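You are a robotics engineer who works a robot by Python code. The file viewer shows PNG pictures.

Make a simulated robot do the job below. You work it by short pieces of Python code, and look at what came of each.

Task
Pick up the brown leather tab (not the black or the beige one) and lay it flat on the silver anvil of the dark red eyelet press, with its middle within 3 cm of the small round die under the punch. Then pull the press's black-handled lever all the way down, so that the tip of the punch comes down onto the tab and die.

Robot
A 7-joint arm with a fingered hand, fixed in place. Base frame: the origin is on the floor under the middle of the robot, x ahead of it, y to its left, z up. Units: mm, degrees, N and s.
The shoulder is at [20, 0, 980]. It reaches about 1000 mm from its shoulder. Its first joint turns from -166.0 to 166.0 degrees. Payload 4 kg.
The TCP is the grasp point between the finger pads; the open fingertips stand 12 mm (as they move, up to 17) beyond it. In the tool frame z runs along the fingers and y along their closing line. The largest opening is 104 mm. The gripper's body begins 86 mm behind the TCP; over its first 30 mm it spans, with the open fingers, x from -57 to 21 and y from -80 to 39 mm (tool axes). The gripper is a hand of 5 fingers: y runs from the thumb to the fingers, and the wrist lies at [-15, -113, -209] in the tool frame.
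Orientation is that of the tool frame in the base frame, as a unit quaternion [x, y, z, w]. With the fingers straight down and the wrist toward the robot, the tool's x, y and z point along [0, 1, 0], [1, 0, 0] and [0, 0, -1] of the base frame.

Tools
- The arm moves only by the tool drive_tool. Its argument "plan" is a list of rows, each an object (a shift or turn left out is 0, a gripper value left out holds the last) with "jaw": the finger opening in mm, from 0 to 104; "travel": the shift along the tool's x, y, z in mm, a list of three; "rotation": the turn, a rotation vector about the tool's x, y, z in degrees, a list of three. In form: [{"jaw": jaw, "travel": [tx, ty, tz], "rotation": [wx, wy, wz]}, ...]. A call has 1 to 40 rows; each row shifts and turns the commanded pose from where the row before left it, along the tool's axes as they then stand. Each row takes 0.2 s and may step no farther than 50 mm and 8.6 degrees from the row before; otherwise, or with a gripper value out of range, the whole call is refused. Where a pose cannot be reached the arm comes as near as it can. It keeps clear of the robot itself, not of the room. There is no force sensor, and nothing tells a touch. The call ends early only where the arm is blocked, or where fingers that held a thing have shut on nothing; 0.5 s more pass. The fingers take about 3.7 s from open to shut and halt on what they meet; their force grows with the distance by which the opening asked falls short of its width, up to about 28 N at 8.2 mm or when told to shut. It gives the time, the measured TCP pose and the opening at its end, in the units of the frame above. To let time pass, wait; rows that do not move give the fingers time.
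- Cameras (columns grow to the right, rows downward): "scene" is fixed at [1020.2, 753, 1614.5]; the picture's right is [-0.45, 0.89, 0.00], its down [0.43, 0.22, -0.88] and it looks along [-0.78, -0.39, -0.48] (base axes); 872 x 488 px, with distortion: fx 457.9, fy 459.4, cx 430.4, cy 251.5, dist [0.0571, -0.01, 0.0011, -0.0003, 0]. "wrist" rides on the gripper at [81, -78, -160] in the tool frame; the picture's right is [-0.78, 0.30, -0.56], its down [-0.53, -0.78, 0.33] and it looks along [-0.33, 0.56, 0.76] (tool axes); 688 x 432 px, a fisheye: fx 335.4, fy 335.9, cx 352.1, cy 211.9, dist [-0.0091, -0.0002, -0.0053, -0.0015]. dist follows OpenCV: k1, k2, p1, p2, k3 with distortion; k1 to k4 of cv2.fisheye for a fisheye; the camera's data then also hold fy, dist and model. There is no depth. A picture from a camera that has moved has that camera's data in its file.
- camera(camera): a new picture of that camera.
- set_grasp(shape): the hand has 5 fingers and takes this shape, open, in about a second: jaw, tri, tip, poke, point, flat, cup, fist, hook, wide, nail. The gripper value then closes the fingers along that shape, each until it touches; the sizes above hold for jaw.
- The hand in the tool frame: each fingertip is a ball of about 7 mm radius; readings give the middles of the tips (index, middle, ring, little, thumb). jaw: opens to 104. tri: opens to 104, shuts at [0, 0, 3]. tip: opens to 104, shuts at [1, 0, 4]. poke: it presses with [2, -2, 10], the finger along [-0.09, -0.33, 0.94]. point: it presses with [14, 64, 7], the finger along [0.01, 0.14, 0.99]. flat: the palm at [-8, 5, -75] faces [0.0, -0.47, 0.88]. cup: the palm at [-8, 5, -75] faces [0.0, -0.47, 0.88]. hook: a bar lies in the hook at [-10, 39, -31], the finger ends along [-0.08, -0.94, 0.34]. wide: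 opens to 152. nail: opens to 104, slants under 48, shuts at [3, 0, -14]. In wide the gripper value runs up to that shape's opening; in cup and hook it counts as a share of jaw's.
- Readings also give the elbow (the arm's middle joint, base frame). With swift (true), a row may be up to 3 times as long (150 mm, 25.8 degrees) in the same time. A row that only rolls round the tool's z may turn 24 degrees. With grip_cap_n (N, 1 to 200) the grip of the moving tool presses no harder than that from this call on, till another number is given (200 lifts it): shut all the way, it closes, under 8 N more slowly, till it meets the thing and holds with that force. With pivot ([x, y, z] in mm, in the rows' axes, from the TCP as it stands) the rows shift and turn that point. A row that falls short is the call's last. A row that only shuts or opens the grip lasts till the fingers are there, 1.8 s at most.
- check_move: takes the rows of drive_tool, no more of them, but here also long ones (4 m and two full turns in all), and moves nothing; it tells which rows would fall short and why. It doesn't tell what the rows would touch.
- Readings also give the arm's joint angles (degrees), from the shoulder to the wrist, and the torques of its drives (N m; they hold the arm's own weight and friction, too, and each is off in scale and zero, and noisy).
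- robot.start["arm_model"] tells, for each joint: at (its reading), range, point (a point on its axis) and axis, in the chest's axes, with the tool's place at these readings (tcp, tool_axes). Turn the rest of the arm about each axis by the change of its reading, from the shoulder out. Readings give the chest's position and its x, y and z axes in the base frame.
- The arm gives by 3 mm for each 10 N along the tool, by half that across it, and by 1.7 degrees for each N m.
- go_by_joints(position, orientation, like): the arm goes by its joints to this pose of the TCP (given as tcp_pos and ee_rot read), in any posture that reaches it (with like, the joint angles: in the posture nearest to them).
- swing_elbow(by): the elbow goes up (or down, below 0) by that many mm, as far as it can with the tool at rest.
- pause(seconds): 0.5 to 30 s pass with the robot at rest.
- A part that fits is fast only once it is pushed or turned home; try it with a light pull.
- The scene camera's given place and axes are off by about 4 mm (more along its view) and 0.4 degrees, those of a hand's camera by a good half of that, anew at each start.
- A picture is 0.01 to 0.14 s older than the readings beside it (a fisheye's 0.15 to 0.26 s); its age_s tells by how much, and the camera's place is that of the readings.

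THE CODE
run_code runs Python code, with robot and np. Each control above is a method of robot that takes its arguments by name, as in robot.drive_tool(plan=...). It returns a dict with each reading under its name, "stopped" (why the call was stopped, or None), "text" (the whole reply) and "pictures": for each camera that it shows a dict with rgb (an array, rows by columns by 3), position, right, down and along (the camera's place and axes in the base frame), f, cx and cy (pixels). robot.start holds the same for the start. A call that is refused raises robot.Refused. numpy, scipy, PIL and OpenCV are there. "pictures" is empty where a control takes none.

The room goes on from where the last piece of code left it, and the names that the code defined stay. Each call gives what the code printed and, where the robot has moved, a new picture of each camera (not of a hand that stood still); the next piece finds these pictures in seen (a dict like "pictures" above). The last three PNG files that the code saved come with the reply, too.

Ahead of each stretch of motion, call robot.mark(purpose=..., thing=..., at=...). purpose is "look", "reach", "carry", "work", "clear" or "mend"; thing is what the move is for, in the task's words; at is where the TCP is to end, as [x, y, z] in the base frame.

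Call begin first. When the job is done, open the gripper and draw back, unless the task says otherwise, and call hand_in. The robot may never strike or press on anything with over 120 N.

Request:
begin()

```text
The code runs in /workdir/runs/start0.
clock: 0.0
tcp_pos: [335.9, 112.1, 1371.1]
ee_rot: [0.707, 0.707, 0.0, 0.0]
finger_gap: 103.8
shape: jaw
fingertips: [[6.3, 58.2, 3.0], [-11.0, 59.5, 3.7], [-27.8, 58.7, 0.3], [-43.4, 56.9, -18.7], [0.0, -59.2, 2.1]]
joint angles: [41.7, -18.8, 36.8, 65.1, 12.7, 92.3, 2.3]
joint torques: [0.09, 1.7, -1.45, -10.11, -0.08, -0.66, 0.02]
elbow: [-74.9, 83.7, 1337.8]
chest position: [-0.6, -0.7, 980.4]
chest axes: [[1.0, -0.0002, 0.0], [0.0002, 1.0, 0.0], [0.0, 0.0, 1.0]]
at 0 s; pictures: scene, wrist
```

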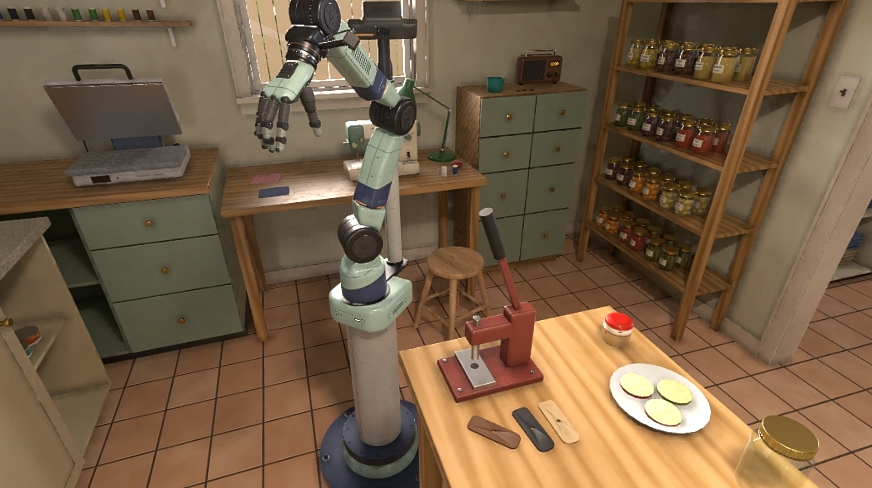

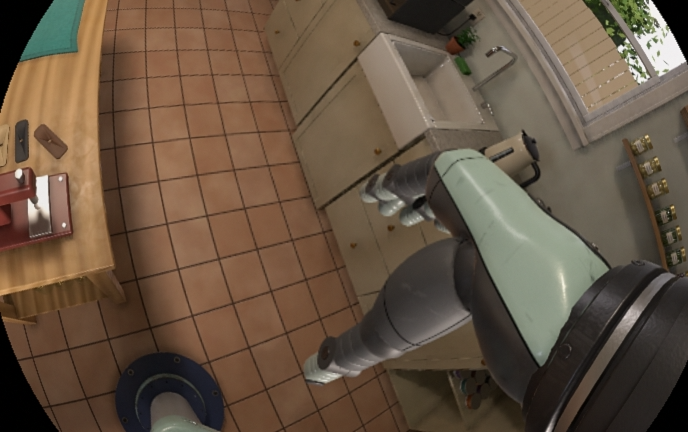

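```python
import cv2, json
from PIL import Image
S=robot.start
for k,v in S.items():
    if k not in('pictures','text'): print(k,v)
for c,p in S['pictures'].items():
    print(c,{k:v for k,v in p.items() if k!='rgb'})
def crop(p,box,s,name):
    im=Image.fromarray(p['rgb']).crop(box)
    im=im.resize((im.width*s,im.height*s),Image.BICUBIC); im.save(name)
sc0=S['pictures']['scene']; wr0=S['pictures']['wrist']
crop(sc0,(410,195,620,465),5,'a.png')
crop(wr0,(0,100,130,280),7,'b.png')
```

```text
stopped None
clock 0.0
tcp_pos [335.9, 112.1, 1371.1]
ee_rot [0.707, 0.707, 0.0, 0.0]
finger_gap 103.8
shape jaw
fingertips [[6.3, 58.2, 3.0], [-11.0, 59.5, 3.7], [-27.8, 58.7, 0.3], [-43.4, 56.9, -18.7], [0.0, -59.2, 2.1]]
joint angles [41.7, -18.8, 36.8, 65.1, 12.7, 92.3, 2.3]
joint torques [0.09, 1.7, -1.45, -10.11, -0.08, -0.66, 0.02]
elbow [-74.9, 83.7, 1337.8]
chest position [-0.6, -0.7, 980.4]
chest axes [[1.0, -0.0002, 0.0], [0.0002, 1.0, 0.0], [0.0, 0.0, 1.0]]
arm_model {'at': [41.66, -18.84, 36.81, 65.05, 12.7, 92.35, 2.29], 'range': [[-164.0, 164.0], [-84.0, 118.0], [-147.0, 147.0], [2.0, 152.0], [-164.0, 164.0], [-115.0, 115.0], [-172.0, 172.0]], 'point': [[20.0, 0.0, -190.0], [20.0, 0.0, 0.0], [-7.5, 24.5, 107.9], [-71.7, 81.6, 359.6], [22.3, 86.4, 436.7], [221.9, 96.6, 600.4], [264.1, 96.6, 544.5]], 'axis': [[0.0, 0.0, -1.0], [0.6647, 0.7471, 0.0], [-0.2412, 0.2146, 0.9464], [0.1086, 0.9751, -0.1935], [0.7726, 0.0396, 0.6336], [-0.0315, 0.9992, -0.024], [0.6018, -0.0002, -0.7986]], 'slides': [False, False, False, False, False, False, False], 'tcp': [335.4, 111.6, 391.2], 'tool_axes': [[0.0003, 1.0, 0.0], [1.0, -0.0003, 0.0], [0.0, 0.0, -1.0]]}
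scene {'position': array([1020.2,  753. , 1614.5]), 'right': array([-0.4488,  0.8936,  0.    ]), 'down': array([ 0.4316,  0.2168, -0.8756]), 'along': array([-0.7825, -0.393 , -0.483 ]), 'f': 457.9, 'cx': 430.4, 'cy': 251.5, 'fy': 459.4, 'dist': array([ 0.0571, -0.01  ,  0.0011, -0.0003,  0.    ]), 'model': 'radial', 'age_s': 0.067}
wrist {'position': array([ 256.5,  191.9, 1530.4]), 'right': array([ 0.2945, -0.7758,  0.5581]), 'down': array([-0.7775, -0.5341, -0.332 ]), 'along': array([ 0.5556, -0.3361, -0.7604]), 'f': 335.4, 'cx': 352.1, 'cy': 211.9, 'fy': 335.9, 'dist': array([-0.0091, -0.0002, -0.0053, -0.0015]), 'model': 'fisheye', 'age_s': 0.22}
at 0 s; pictures: a.png, b.png
```

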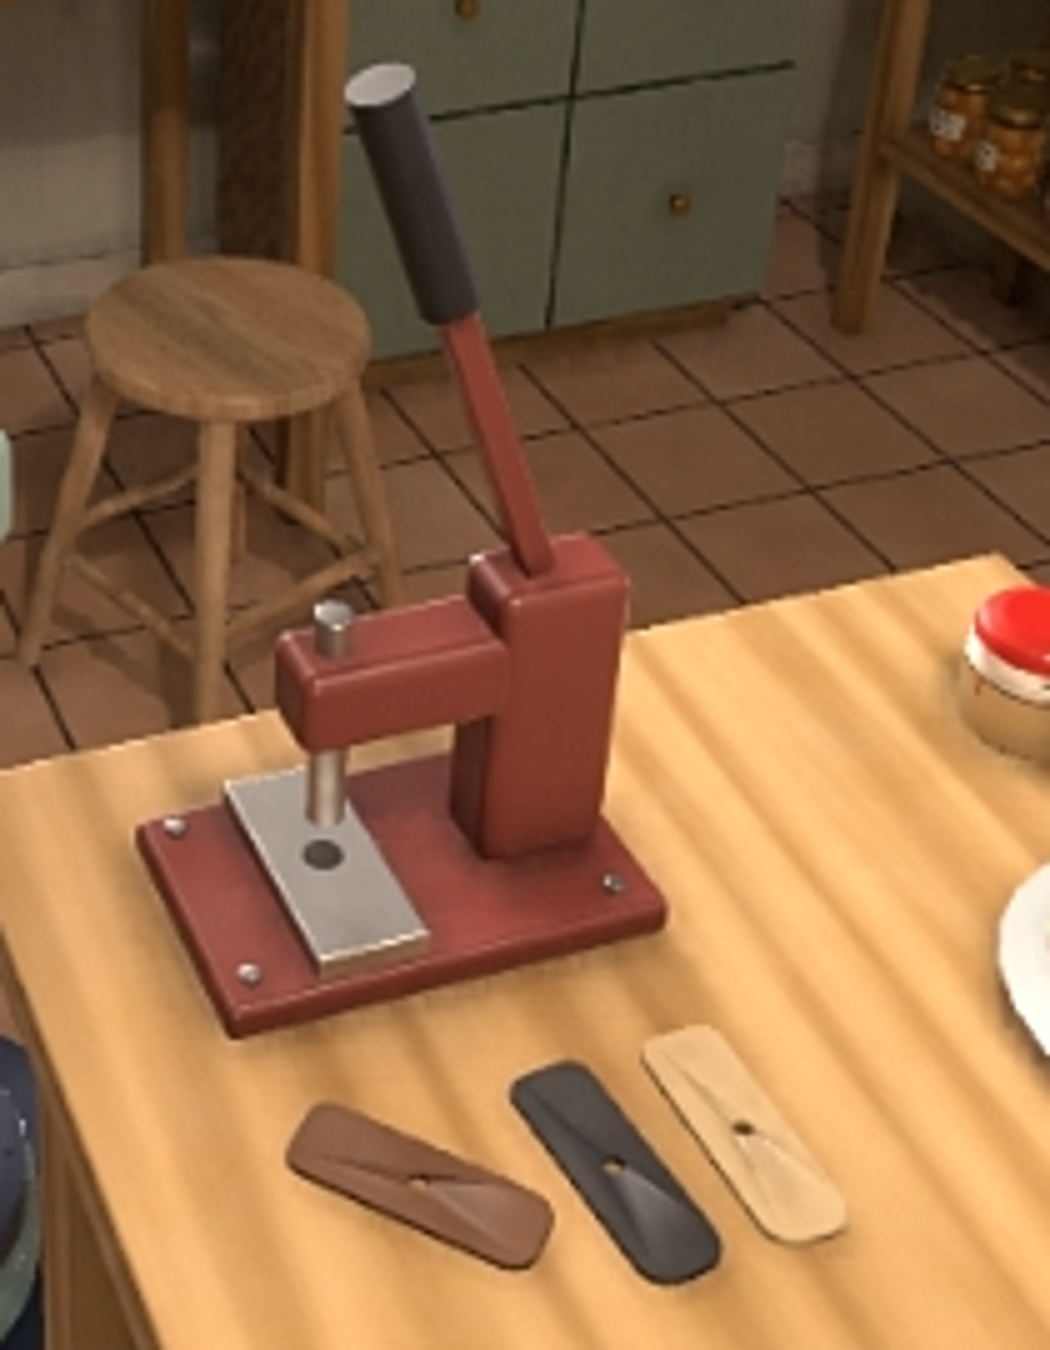

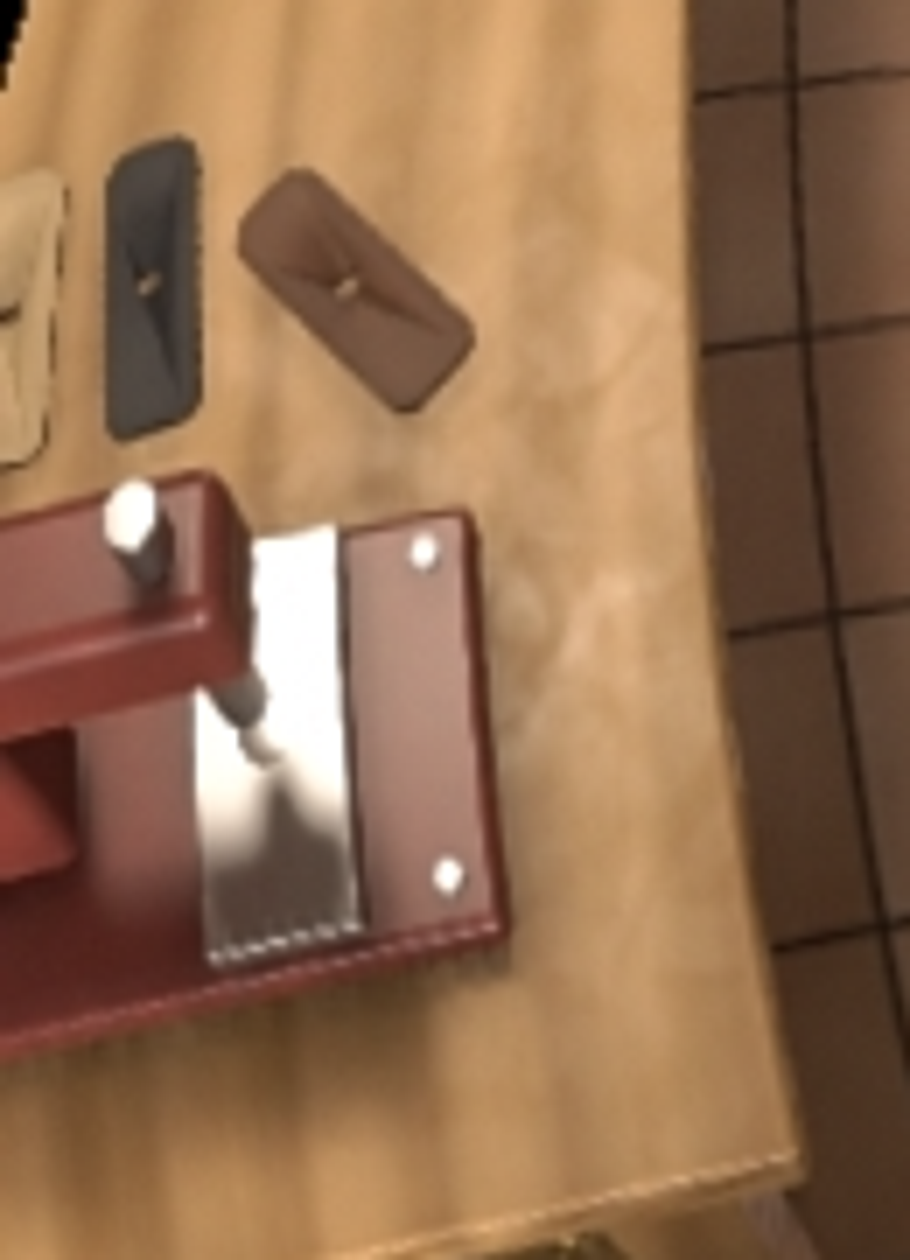

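```python
from scipy.spatial.transform import Rotation as Rot
np.set_printoptions(precision=1,suppress=True)
def K(p): return np.array([[p['f'],0,p['cx']],[0,p['fy'],p['cy']],[0,0,1.]])
def Rc(p): return np.array([p['right'],p['down'],p['along']]).T
def ray(p,uv):
    a=np.array(uv,float).reshape(1,1,2)
    if p['model']=='fisheye': n=cv2.fisheye.undistortPoints(a,K(p),np.array(p['dist']))
    else: n=cv2.undistortPoints(a,K(p),np.array(p['dist']))
    d=Rc(p)@np.array([n[0,0,0],n[0,0,1],1]); return np.array(p['position'],float),d/np.linalg.norm(d)
def proj(p,X):
    X=np.atleast_2d(np.array(X,float)); c=(X-p['position'])@Rc(p)
    if p['model']=='fisheye':
        r=np.hypot(c[:,0],c[:,1]); th=np.arctan2(r,c[:,2]); k=p['dist']
        td=th*(1+k[0]*th**2+k[1]*th**4+k[2]*th**6+k[3]*th**8)
        return np.c_[p['f']*td*c[:,0]/r+p['cx'],p['fy']*td*c[:,1]/r+p['cy']]
    return cv2.projectPoints(c.reshape(-1,1,3),np.zeros(3),np.zeros(3),K(p),np.array(p['dist']))[0].reshape(-1,2)
def onz(p,uv,z):
    o,d=ray(p,uv); return o+d*(z-o[2])/d[2]
def tri(*obs):
    A=np.zeros((3,3));b=np.zeros(3);rs=[ray(p,uv) for p,uv in obs]
    for o,d in rs:
        M=np.eye(3)-np.outer(d,d);A+=M;b+=M@o
    X=np.linalg.solve(A,b)
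    return X,np.array([np.linalg.norm(np.cross(X-o,d)) for o,d in rs])
def U(box,s): return lambda x,y:(box[0]+(x+.5)/s-.5,box[1]+(y+.5)/s-.5)
a=U((410,195),5);b=U((0,100),7)
F={'brownhole':(a(420,1183),b(346,290)),'blackhole':(a(615,1167),b(148,284)),
'screw_near':(a(249,972),b(423,551)),'screw_far':(a(175,826),b(448,875)),
'ramtop':(a(332,611),b(130,513)),'die':(a(323,854),b(262,748)),
'anvil_nl':(a(321,962),b(335,526)),'anvil_fl':(a(224,785),b(362,926)),
'punchtip':(a(325,818),b(245,712))}
for k,(u,v) in F.items(): print(k,*tri((sc0,u),(wr0,v)))
```

```text
brownhole [436.1 586.5 899.6] [5.6 5.6]
blackhole [396.2 649.9 899.8] [5.5 5.5]
screw_near [387.7 495.3 920.6] [5.4 5.4]
screw_far [324.1 432.  920.2] [5.8 5.8]
ramtop [ 321.   498.9 1056.1] [4.8 4.8]
die [316.8 498.8 925.6] [5.5 5.5]
anvil_nl [375.5 521.1 926.5] [5.7 5.7]
anvil_fl [298.1 443.3 926.9] [6.3 6.3]
punchtip [318.5 499.2 946.8] [5.7 5.7]
at 0 s; pictures: none, as the robot has not moved
```

```python
crop(sc0,(455,390,590,460),10,'a.png')
crop(sc0,(430,295,550,410),10,'b.png')
crop(sc0,(465,200,545,320),10,'c.png')
```

```text
at 0 s; pictures: a.png, b.png, c.png
```

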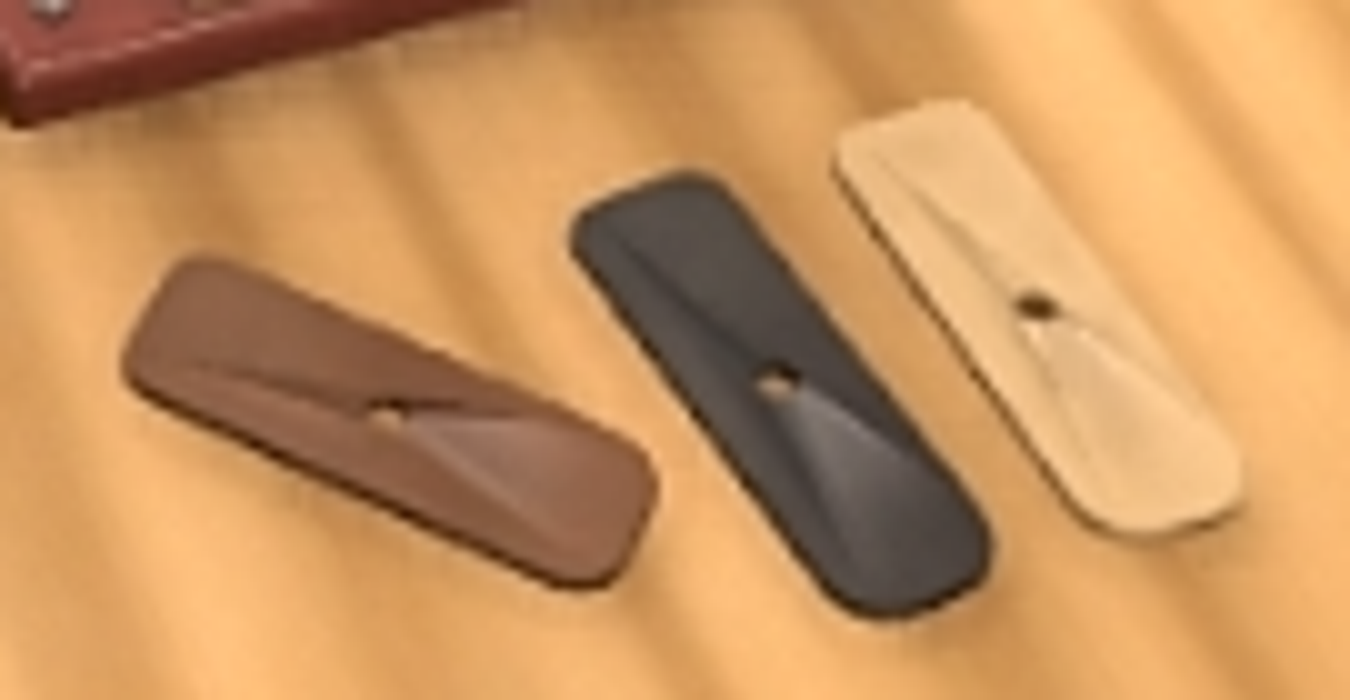

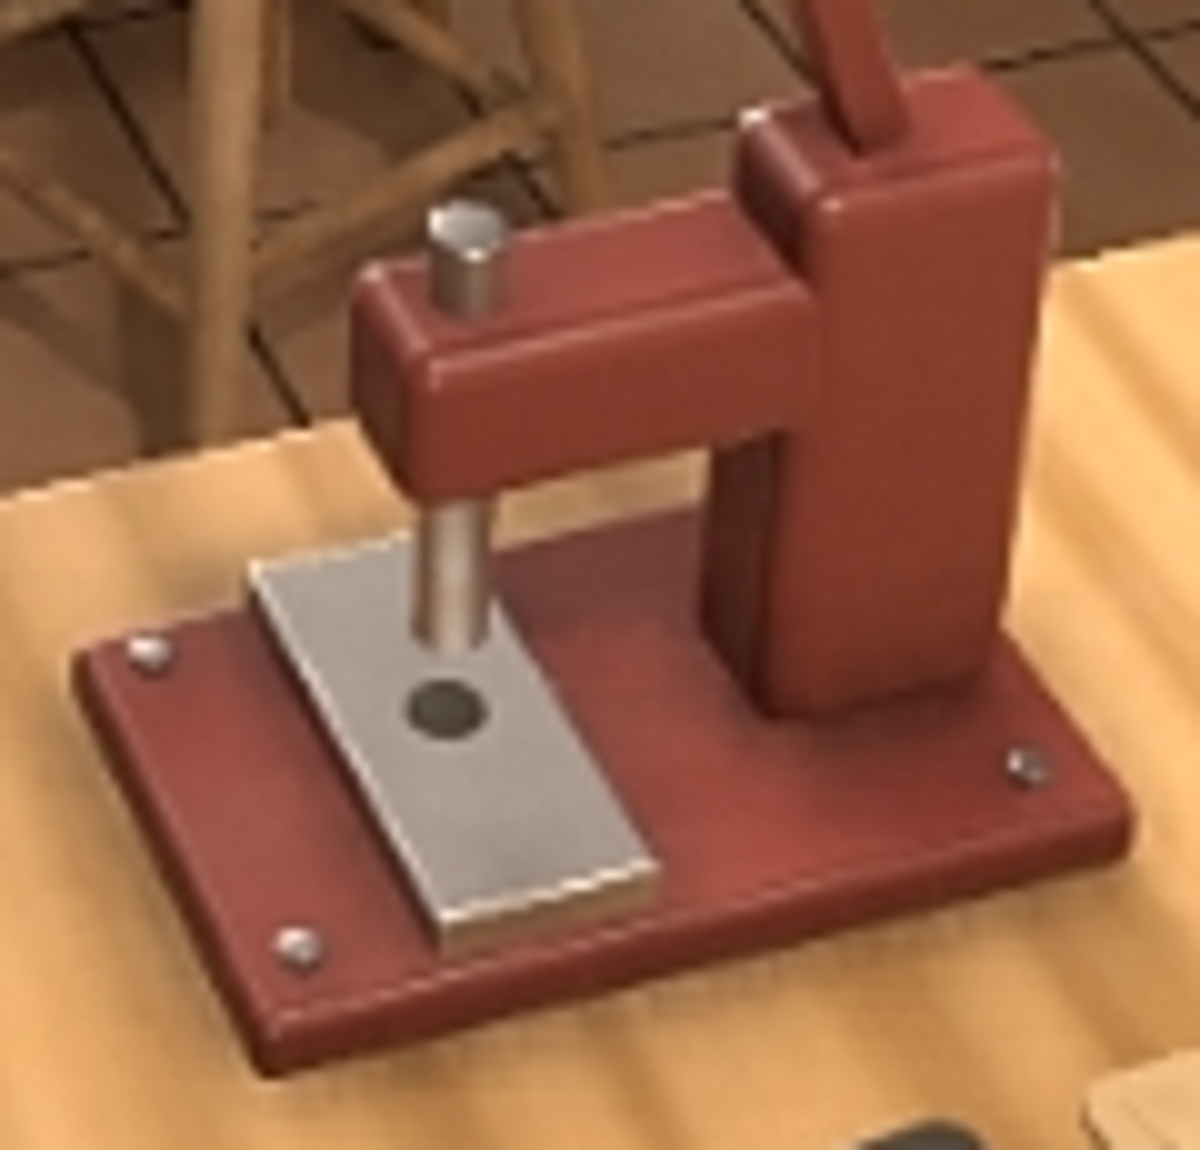

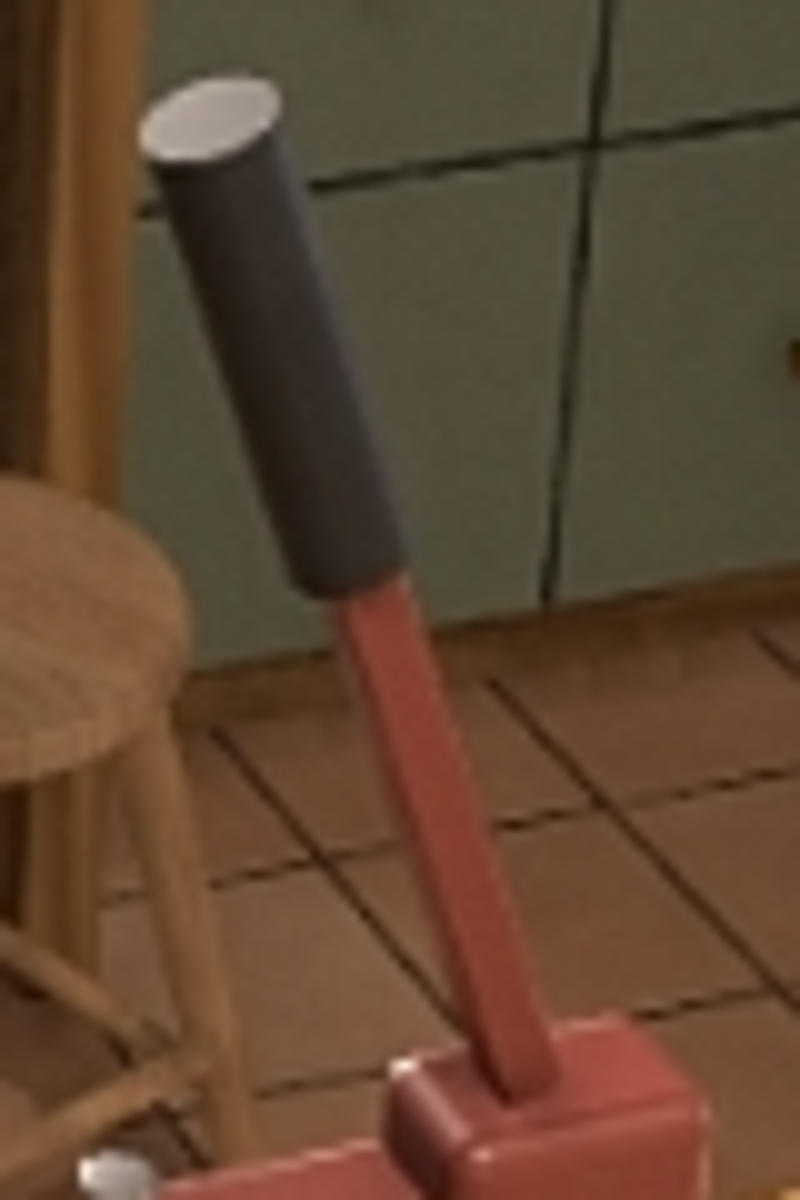

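```python
a=U((455,390),10);b=U((430,295),10);c=U((465,200),10)
za=926
die=onz(sc0,b(446,708),za);print('die',die)
nl=onz(sc0,b(442,918),za);fl=onz(sc0,b(250,566),za);nr=onz(sc0,b(658,863),za)
print(nl,fl,nr,np.linalg.norm(nl-fl),np.linalg.norm(nl-nr))
u=(nl-fl)/np.linalg.norm(nl-fl); print('ang',np.degrees(np.arctan2(u[1],u[0])), np.degrees(np.arctan2(*(nr-nl)[[1,0]])))
v=np.array([u[1],-u[0],0]);ez=np.array([0,0,1.])
def L(X): X=np.array(X)-die; return np.array([X@u,X@v,X[2]+die[2]])
def onu(p,uv,uu):
    o,d=ray(p,uv); return o+d*(uu-(o-die)@u)/(d@u)
print('screws',[L(onz(sc0,b(*q),920)) for q in [(150,650),(297,945),(1027,765)]])
print('base bottom',[L(onz(sc0,b(*q),897)) for q in [(265,1078),(1130,855)]])
for n,q,uu in [('ramtop',b(467,226),0),('punch low',b(451,630),0),('head front top near',b(428,360),20),('head front bottom near',b(420,505),20),('head back bot',b(790,425),20),('col top front',b(825,200),25),('col top back',b(1055,150),25),('col bot',b(775,718),25),
 ('lever end',c(210,119),0),('handle low',c(350,565),0),('lever root',c(515,1075),0),('hl',c(140,135),0),('hr',c(280,100),0)]:
    print(n,L(onu(sc0,q,uu)))
for q in [(388,412),(105,378),(190,243),(680,460),(597,605)]: print(onz(sc0,a(*q),900),L(onz(sc0,a(*q),900)))
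for q in [(778,381),(558,222),(705,160),(1015,568),(855,640)]: print(onz(sc0,a(*q),900),L(onz(sc0,a(*q),900)))
for q in [(400,352),(610,306),(447,487),(619,340),(660,400),(780,487)]: print(q,onz(sc0,q,897),L(onz(sc0,q,897)))
def pose(r): return np.array(r['tcp_pos'],float),Rot.from_quat(r['ee_rot']).as_matrix()
def tips(r):
    p,R=pose(r); return p+np.array(r['fingertips'])@R.T
def show(p,box,s,name,pts=None):
    im=np.array(Image.fromarray(p['rgb']).crop(box).resize(((box[2]-box[0])*s,(box[3]-box[1])*s),Image.BICUBIC))
    if pts is not None:
        for q in proj(p,pts):
            cv2.circle(im,(int(round((q[0]-box[0]+.5)*s-.5)),int(round((q[1]-box[1]+.5)*s-.5))),3,(0,255,255),-1)
    Image.fromarray(im).save(name)
show(sc0,(240,70,340,165),10,'a.png',tips(S))
show(wr0,(280,150,480,400),4,'b.png',tips(S))
```

```text
die [312.2 502.3 926. ]
[368.6 524.  926. ] [290.2 446.6 926. ] [334.5 557.9 926. ] 110.15624051014748 48.09626281973546
ang 44.605825900195356 135.23332234592687
screws [array([-42.5,  52.1, 920. ]), array([ 47.7,  52.4, 920. ]), array([  47.1, -113.6,  920. ])]
base bottom [array([ 58.1,  62.7, 897. ]), array([  56.7, -135.6,  897. ])]
ramtop [   0.     1.5 1053.4]
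punch low [ -0.   -0.1 947.6]
head front top near [  20.    17.6 1038.8]
head front bottom near [  20.    17.7 1002.2]
head back bot [  20.   -64.6 1002. ]
col top front [  25.   -64.5 1062.6]
col top back [  25.  -115.7 1063.5]
col bot [ 25.  -65.1 927. ]
lever end [  -0.    -4.4 1283.7]
handle low [  -0.   -39.3 1187. ]
lever root [   0.   -86.6 1058.8]
hl [   0.     9.  1282.4]
hr [   0.   -17.8 1285.5]
[431.1 589.7 900. ] [146.   21.2 900. ]
[448.1 539.3 900. ] [122.8  69.1 900. ]
[411.2 541.8 900. ] [ 98.2  41.4 900. ]
[416.5 641.6 900. ] [172. -26. 900.]
[453.3 637.2 900. ] [195.1   3.1 900. ]
[390.8 653.  900. ] [161.7 -52.1 900. ]
[373.5 604.4 900. ] [115.3 -29.6 900. ]
[345.2 625.7 900. ] [110.1 -64.7 900. ]
[411.2 702.  900. ] [210.7 -72.7 900. ]
[439.1 680.1 900. ] [215.2 -37.5 900. ]
(400, 352) [318.8 321.9 897. ] [-122.  133.  897.]
(610, 306) [-89.9 728.3 897. ] [-127.6 -443.2  897. ]
(447, 487) [569.7 557.8 897. ] [222.3 141.3 897. ]
(619, 340) [ 44.7 766.5 897. ] [  -4.9 -376.   897. ]
(660, 400) [202.5 862.1 897. ] [ 174.5 -333.2  897. ]
(780, 487) [ 314.  1043.8  897. ] [ 381.5 -384.2  897. ]
at 0 s; pictures: a.png, b.png
```

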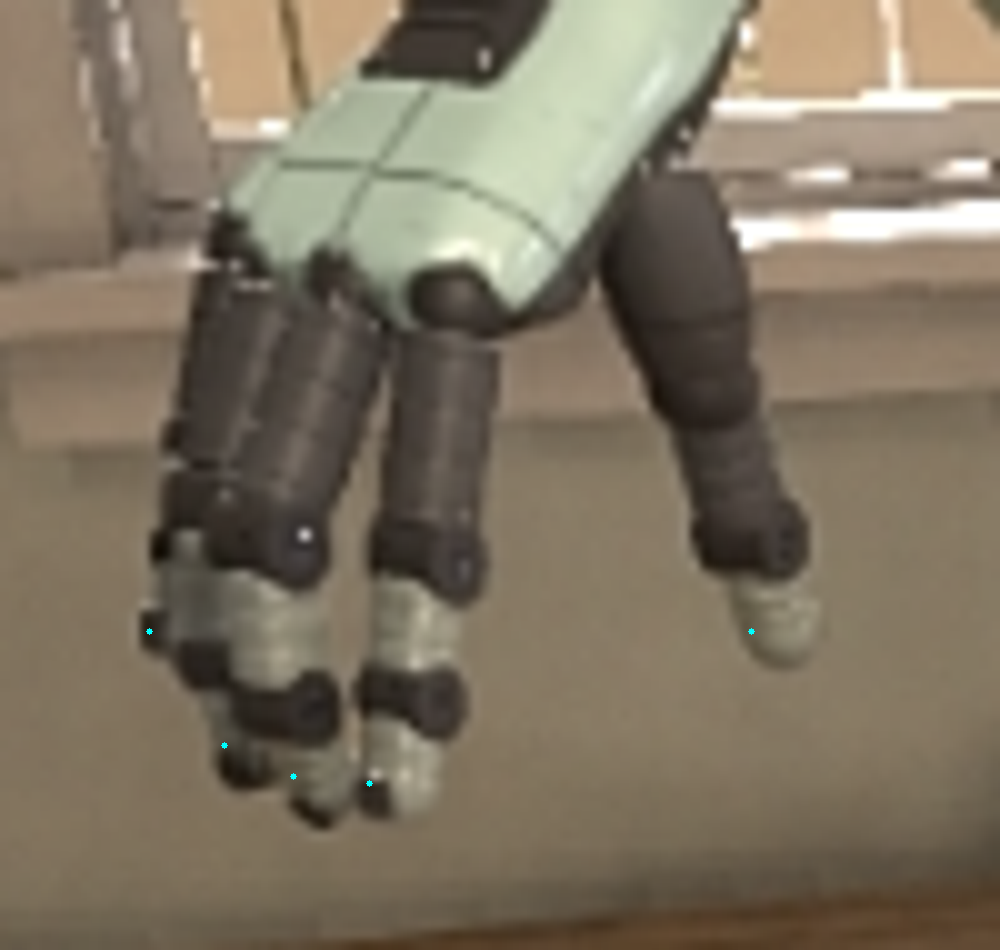

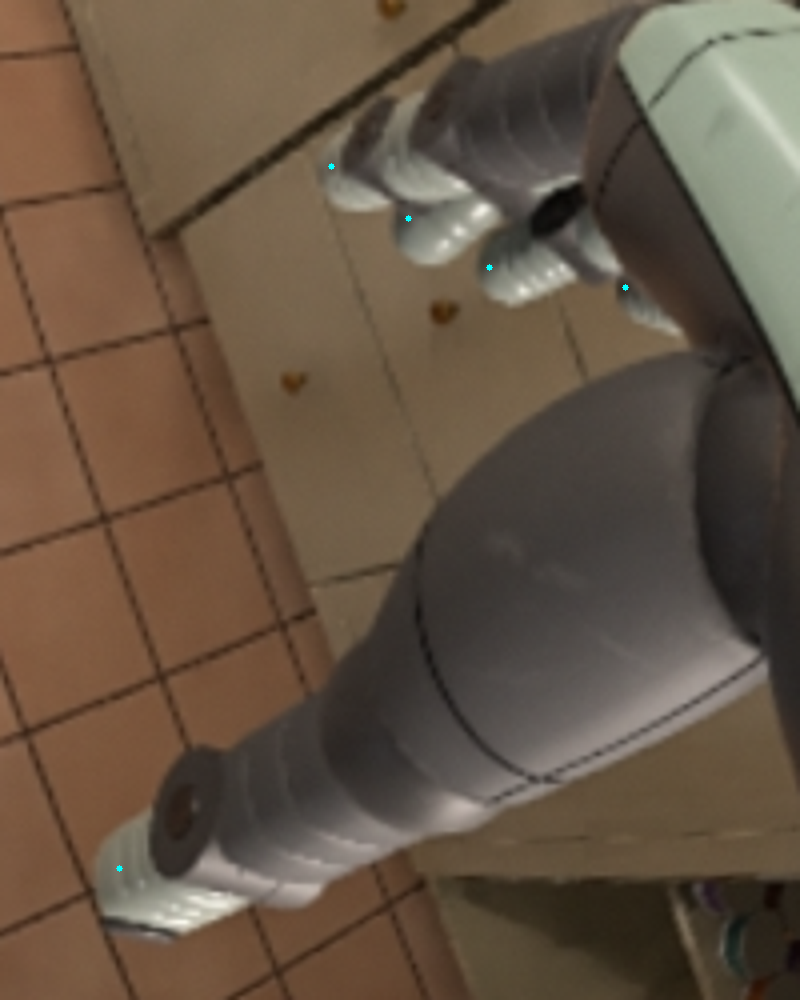

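```python
from scipy.optimize import least_squares
AM=S['arm_model'];CH=np.array(S['chest position'])
q0=np.array(AM['at']);PT=np.array(AM['point']);AX=np.array(AM['axis']);RG=np.array(AM['range'])
def fk(q):
    R=np.eye(3);t=np.zeros(3);pts=[]
    for i in range(7):
        pts.append(R@PT[i]+t+CH)
        Ri=Rot.from_rotvec(AX[i]/np.linalg.norm(AX[i])*np.radians(q[i]-q0[i])).as_matrix()
        t=t+R@(PT[i]-Ri@PT[i]);R=R@Ri
    return R@np.array(AM['tcp'])+t+CH,R@np.array(AM['tool_axes']).T,np.array(pts)
def ik(p,R,qs,w=0.02):
    def f(q):
        pp,RR,_=fk(q);return np.r_[pp-p,5*np.degrees(Rot.from_matrix(RR@R.T).as_rotvec()),w*(q-qs)]
    s=least_squares(f,np.clip(qs,RG[:,0]+.1,RG[:,1]-.1),bounds=(RG[:,0],RG[:,1]));return s.x,np.linalg.norm(s.fun[:6])
def Rg(az,t):
    y=np.array([np.cos(np.radians(az)),np.sin(np.radians(az)),0]);z=-ez;x=np.cross(y,z)
    return np.c_[x,y,z]@Rot.from_euler('y',-t,degrees=True).as_matrix()
for t in (15,25,35,45):
    R=Rg(177,t);q,e=ik(np.array([433,553,907.]),R,q0);print(t,q,round(e,1),fk(q)[2][[3,5]].ravel())
    R=Rg(135,t);q,e=ik(die-40*u+[0,0,10],R,q);print('  place',q,round(e,1),fk(q)[2][[3,5]].ravel())
print(Rg(177,35))
```

```text
15 [ -35.    71.    46.2   24.7   -4.4  100.8 -125.2] 0.0 [ 313.5  205.5 1104.4  544.2  507.4 1113. ]
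  place [ -16.4   29.9   43.9   95.6   20.9   44.6 -100. ] 0.0 [ 200.9   52.9 1309.9  335.9  365.9 1142. ]
25 [ -26.    68.    54.4   39.3   -5.4   88.3 -130.3] 0.0 [ 336.   153.8 1122.8  542.3  472.3 1103. ]
  place [  -6.9   29.8   55.2  102.8   18.5   32.2 -104.9] 0.0 [ 206.7   22.1 1310.2  311.   341.1 1132. ]
35 [ -18.5   67.8   60.8   49.4   -4.9   78.4 -136.7] 0.0 [ 352.9  111.1 1124.   540.6  439.4 1087. ]
  place [   1.    31.3   64.5  109.6   18.    19.7 -111.8] 0.0 [ 216.6   -4.  1305.2  287.8  317.8 1116. ]
45 [ -12.    69.8   66.9   57.    -4.5   70.2 -143.8] 0.0 [ 368.1   73.6 1111.7  539.1  409.9 1065.6]
  place [   7.    35.4   72.3  115.9   17.6    6.7 -120.4] 0.0 [ 237.9  -27.7 1290.1  266.8  296.9 1094.5]
[[-0.  -1.   0. ]
 [-0.8  0.1  0.6]
 [-0.6  0.  -0.8]]
at 0 s; pictures: none, as the robot has not moved
```

```python
robot.mark(purpose='reach',thing='brown leather tab',at=[435,553,905])
r=robot.set_grasp(shape='nail');print(r['text'])
s=robot.camera(camera='scene')['pictures']['scene'];w=robot.camera(camera='wrist')['pictures']['wrist']
show(s,(230,0,400,170),6,'a.png',tips(r))
```

```text
clock: 0.9
tcp_pos: [335.9, 112.2, 1371.1]
ee_rot: [0.707, 0.707, 0.0, 0.0]
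finger_gap: 103.3
shape: nail
fingertips: [[0.5, 58.3, 2.6], [-9.6, -4.0, -42.1], [-24.6, -8.1, -49.4], [-36.5, -9.3, -55.7], [0.0, -59.2, 2.1]]
joint angles: [41.7, -18.8, 36.8, 65.0, 12.7, 92.4, 2.3]
joint torques: [0.18, 1.8, -1.18, -10.2, -0.11, -0.65, -0.03]
elbow: [-74.9, 83.7, 1337.8]
chest position: [-0.6, -0.7, 980.4]
chest axes: [[1.0, 0.0, 0.0], [0.0, 1.0, 0.0], [0.0, 0.0, 1.0]]
at 1 s; pictures: scene, wrist, a.png
```

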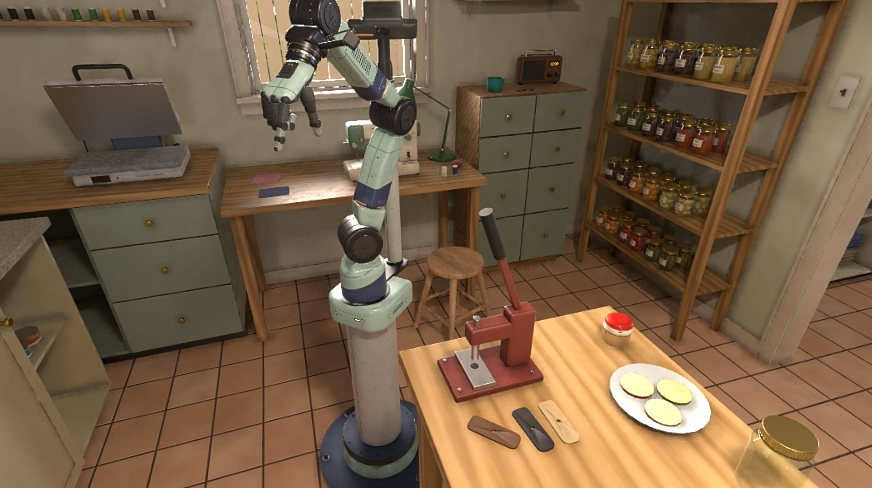

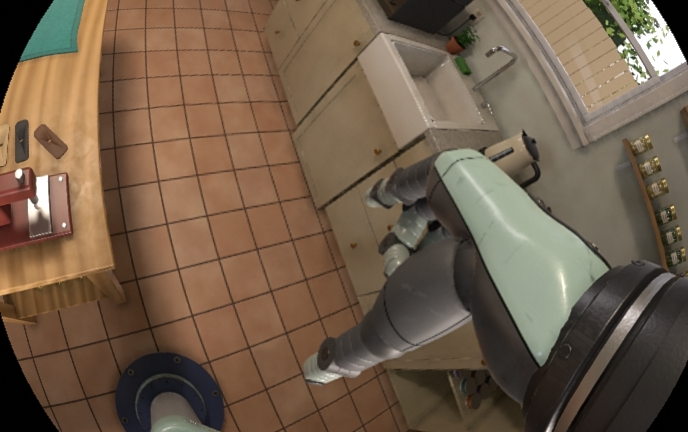

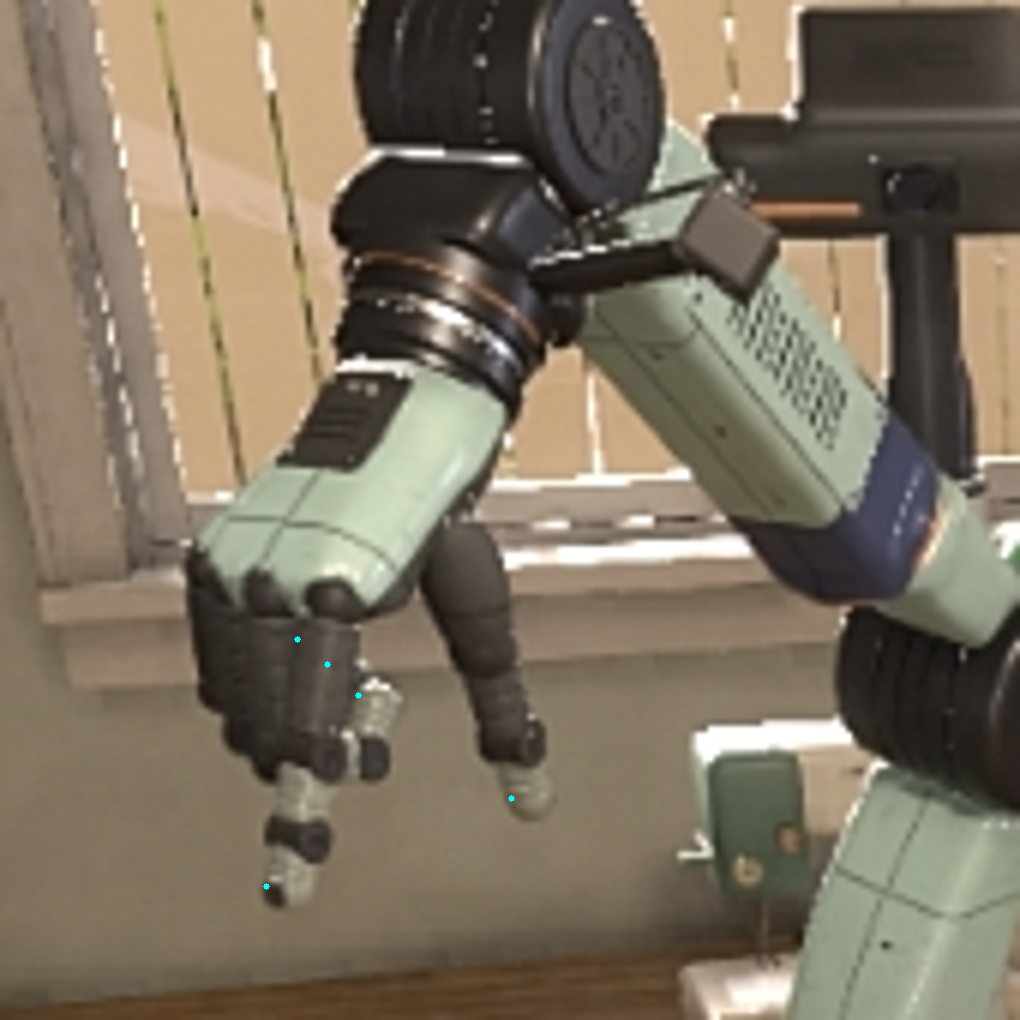

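```python
cmd=list(pose(r))
def rows_for(poses,jaws=None,start=None):
    p,R=start or cmd;out=[]
    for i,(P,Q) in enumerate(poses):
        row={'travel':[float(x) for x in R.T@(P-p)],'rotation':[float(x) for x in np.degrees(Rot.from_matrix(R.T@Q).as_rotvec())]}
        if jaws is not None and jaws[i] is not None: row['jaw']=float(jaws[i])
        out.append(row);p,R=P,Q
    return out
LOG=[]
def go(poses,jaws=None,**kw):
    global cmd,r
    r=robot.drive_tool(plan=rows_for(poses,jaws),**kw)
    cmd=[np.array(poses[-1][0],float),poses[-1][1]]
    p,R=pose(r)
    print(r['text']);print('stopped',r['stopped'],'err',p-cmd[0],np.degrees(Rot.from_matrix(R@cmd[1].T).as_rotvec()))
    if r['stopped']: cmd=[p,R]
    LOG.append(r);return r
def bez(P,s):
    P=[np.array(x,float) for x in P]
    while len(P)>1:P=[(1-s)*P[i]+s*P[i+1] for i in range(len(P)-1)]
    return P[0]
def ease(n,k=2):
    w=np.ones(n)
    for i in range(min(k,n//2)): w[i]=w[-1-i]=(i+1)/(k+1)
    return np.cumsum(w)/w.sum()
TILT=35
path=[(bez([cmd[0],[440,350,1300],[450,490,1030]],s),Rg(177*s,TILT*s)) for s in ease(25)]
q=q0
for P,Q in path[::3]:
    q,e=ik(P,Q,q);print(L(P),'wrist',L(fk(q)[2][5]),q)
rw=rows_for(path);print(max(np.linalg.norm(x['rotation']) for x in rw))
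print(robot.check_move(plan=rw)['text'])
```

```text
[-250.1  291.6 1369. ] wrist [-343.2  225.4 1578.3] [ 41.1 -18.2  38.1  65.1  12.7  91.6   1.2]
[-196.5  269.3 1349.2] wrist [-301.5  226.1 1558.9] [ 35.9 -13.2  44.9  65.7  12.7  86.1  -9.7]
[-140.5  244.4 1320.5] wrist [-254.5  229.1 1529.4] [ 29.8  -6.3  51.9  67.   11.7  79.3 -23.9]
[ -89.2  219.6 1285. ] wrist [-206.9  235.2 1491.8] [ 23.8   2.1  57.8  68.6  10.1  73.  -40.1]
[ -42.4  194.9 1242.8] wrist [-156.7  244.4 1446.1] [ 18.   12.4  62.9  69.6   8.   68.4 -58.2]
[  -0.3  170.4 1193.8] wrist [-101.2  255.4 1392.4] [ 11.8  24.5  67.   69.    4.8  67.2 -77.5]
[  37.2  146.  1138. ] wrist [ -37.8  264.8 1330.6] [  4.6  38.   69.4  65.2   0.9  70.8 -97.2]
[  70.1  121.7 1075.5] wrist [  34.2  267.2 1260.9] [  -4.2   51.7   70.2   56.8   -3.5   80.1 -117.2]
[  89.4  105.5 1030. ] wrist [  86.3  261.9 1210. ] [ -11.5   60.6   70.    47.3   -6.7   89.9 -130.6]
7.844441978132057
every row is in reach
fingertips at the last pose, as now bent (base frame): [[392.0, 494.0, 1028.0], [453.0, 473.0, 1070.0], [457.0, 481.0, 1085.0], [458.0, 486.0, 1097.0], [508.0, 488.0, 1028.0]]
at 1 s; pictures: scene, wrist
```

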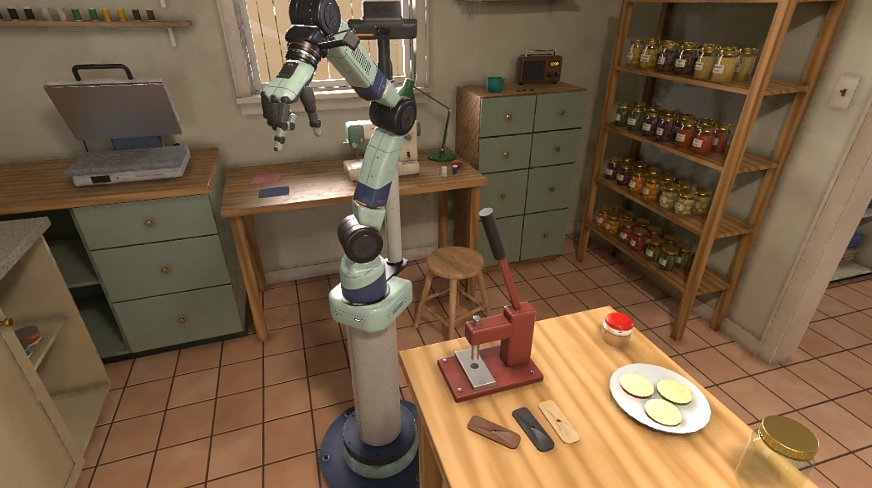

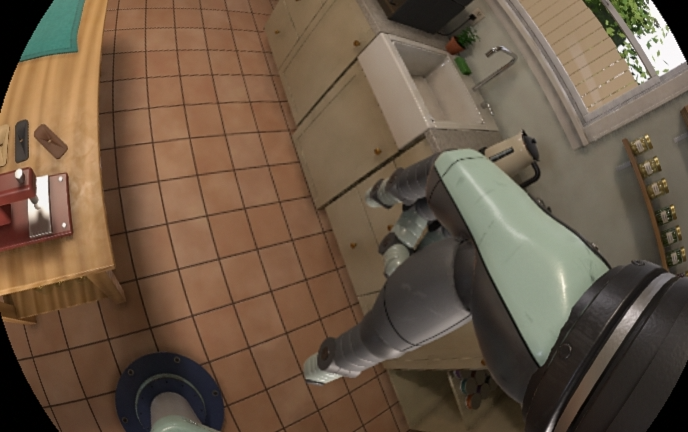

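```python
robot.mark(purpose='reach',thing='brown leather tab',at=[435,553,905])
path=[(bez([cmd[0],[440,350,1300],[448,500,1005]],s),Rg(177*s,TILT*s)) for s in ease(25)]
go(path,[103+(47-103)*min(1,(i+1)/20) for i in range(25)])
def snap():
    return robot.camera(camera='scene')['pictures']['scene'],robot.camera(camera='wrist')['pictures']['wrist']
s1,w1=snap();r1=r
show(s1,(340,280,560,460),5,'a.png',tips(r))
show(w1,(0,0,688,432),2,'b.png',tips(r))
```

```text
clock: 6.3
tcp_pos: [447.8, 499.3, 1004.7]
ee_rot: [-0.657, 0.691, 0.208, 0.218]
finger_gap: 47.2
shape: nail
fingertips: [[1.2, 31.1, -14.7], [-9.1, -4.6, -46.7], [-25.2, -6.9, -55.3], [-36.1, -8.4, -62.1], [0.3, -31.9, -14.0]]
joint angles: [-11.6, 62.1, 69.4, 49.3, -7.2, 87.0, -131.8]
joint torques: [0.04, -26.35, 7.2, -6.76, 0.75, -0.01, 0.02]
elbow: [347.5, 67.2, 1158.3]
joints allow a turn about the tool's z of: [360.0, -60.0]
chest position: [-0.6, -0.7, 980.4]
chest axes: [[1.0, 0.0, -0.0001], [0.0, 1.0, 0.0], [0.0001, 0.0, 1.0]]
stopped None err [-0.2 -0.7 -0.3] [0.1 0.1 0.1]
at 6 s; pictures: scene, wrist, a.png, b.png
```

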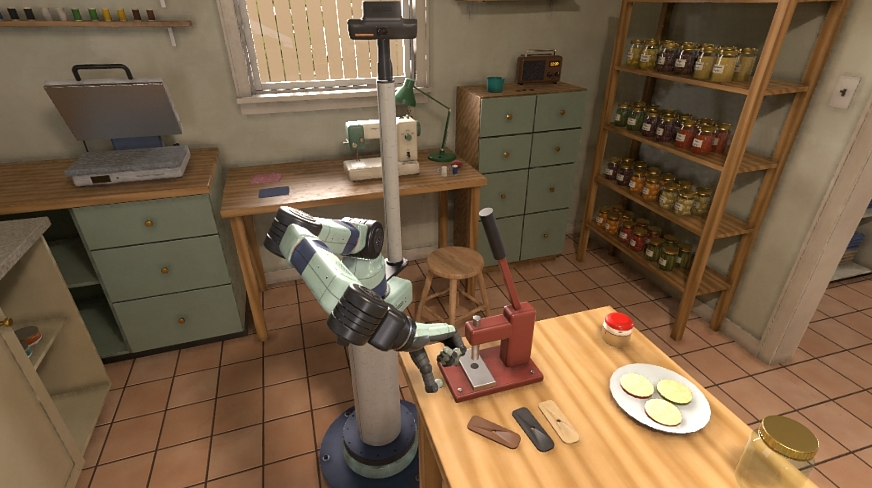

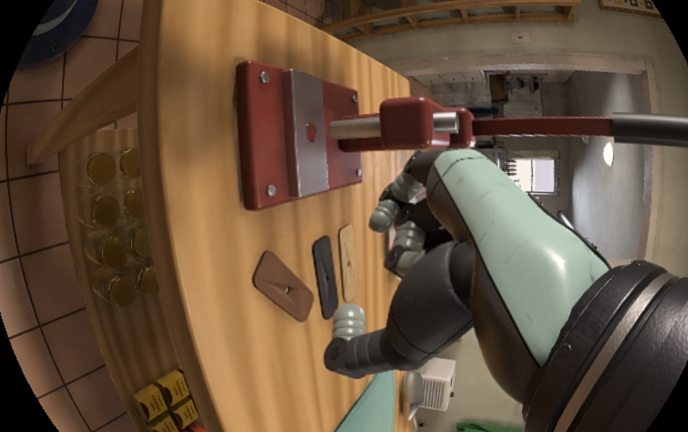

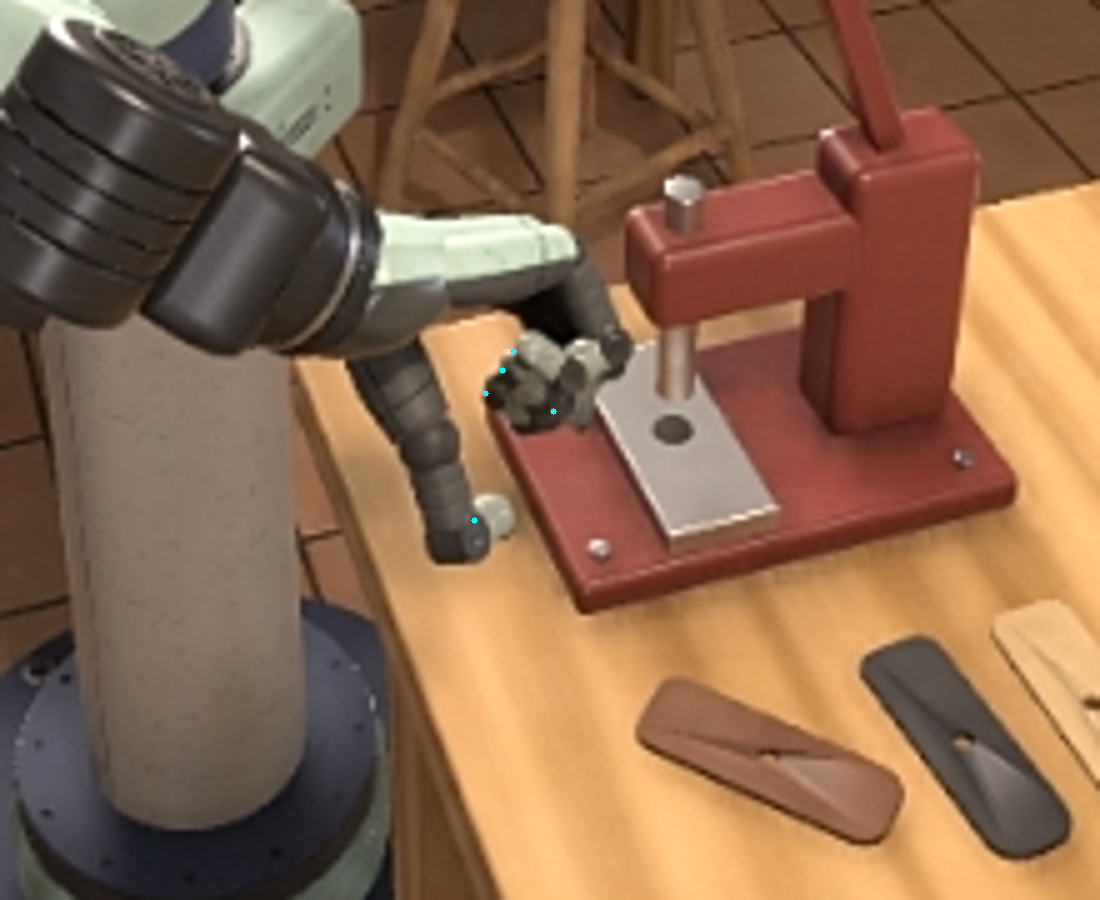

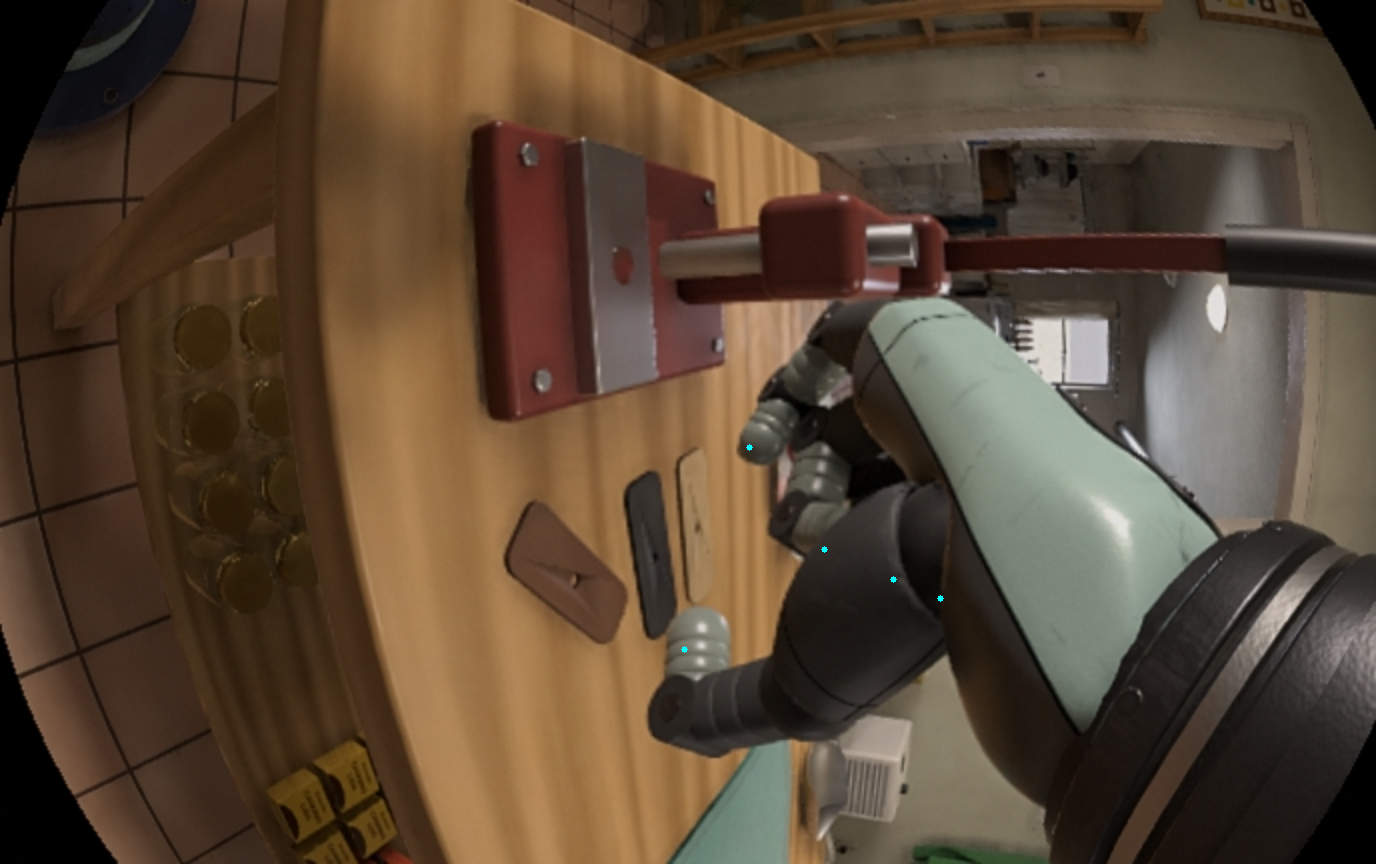

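```python
show(w1,(225,50,385,220),7,'a.png')
show(w1,(240,190,430,390),6,'b.png',tips(r))
show(s1,(400,310,480,400),12,'c.png')
```

```text
at 6 s; pictures: a.png, b.png, c.png
```

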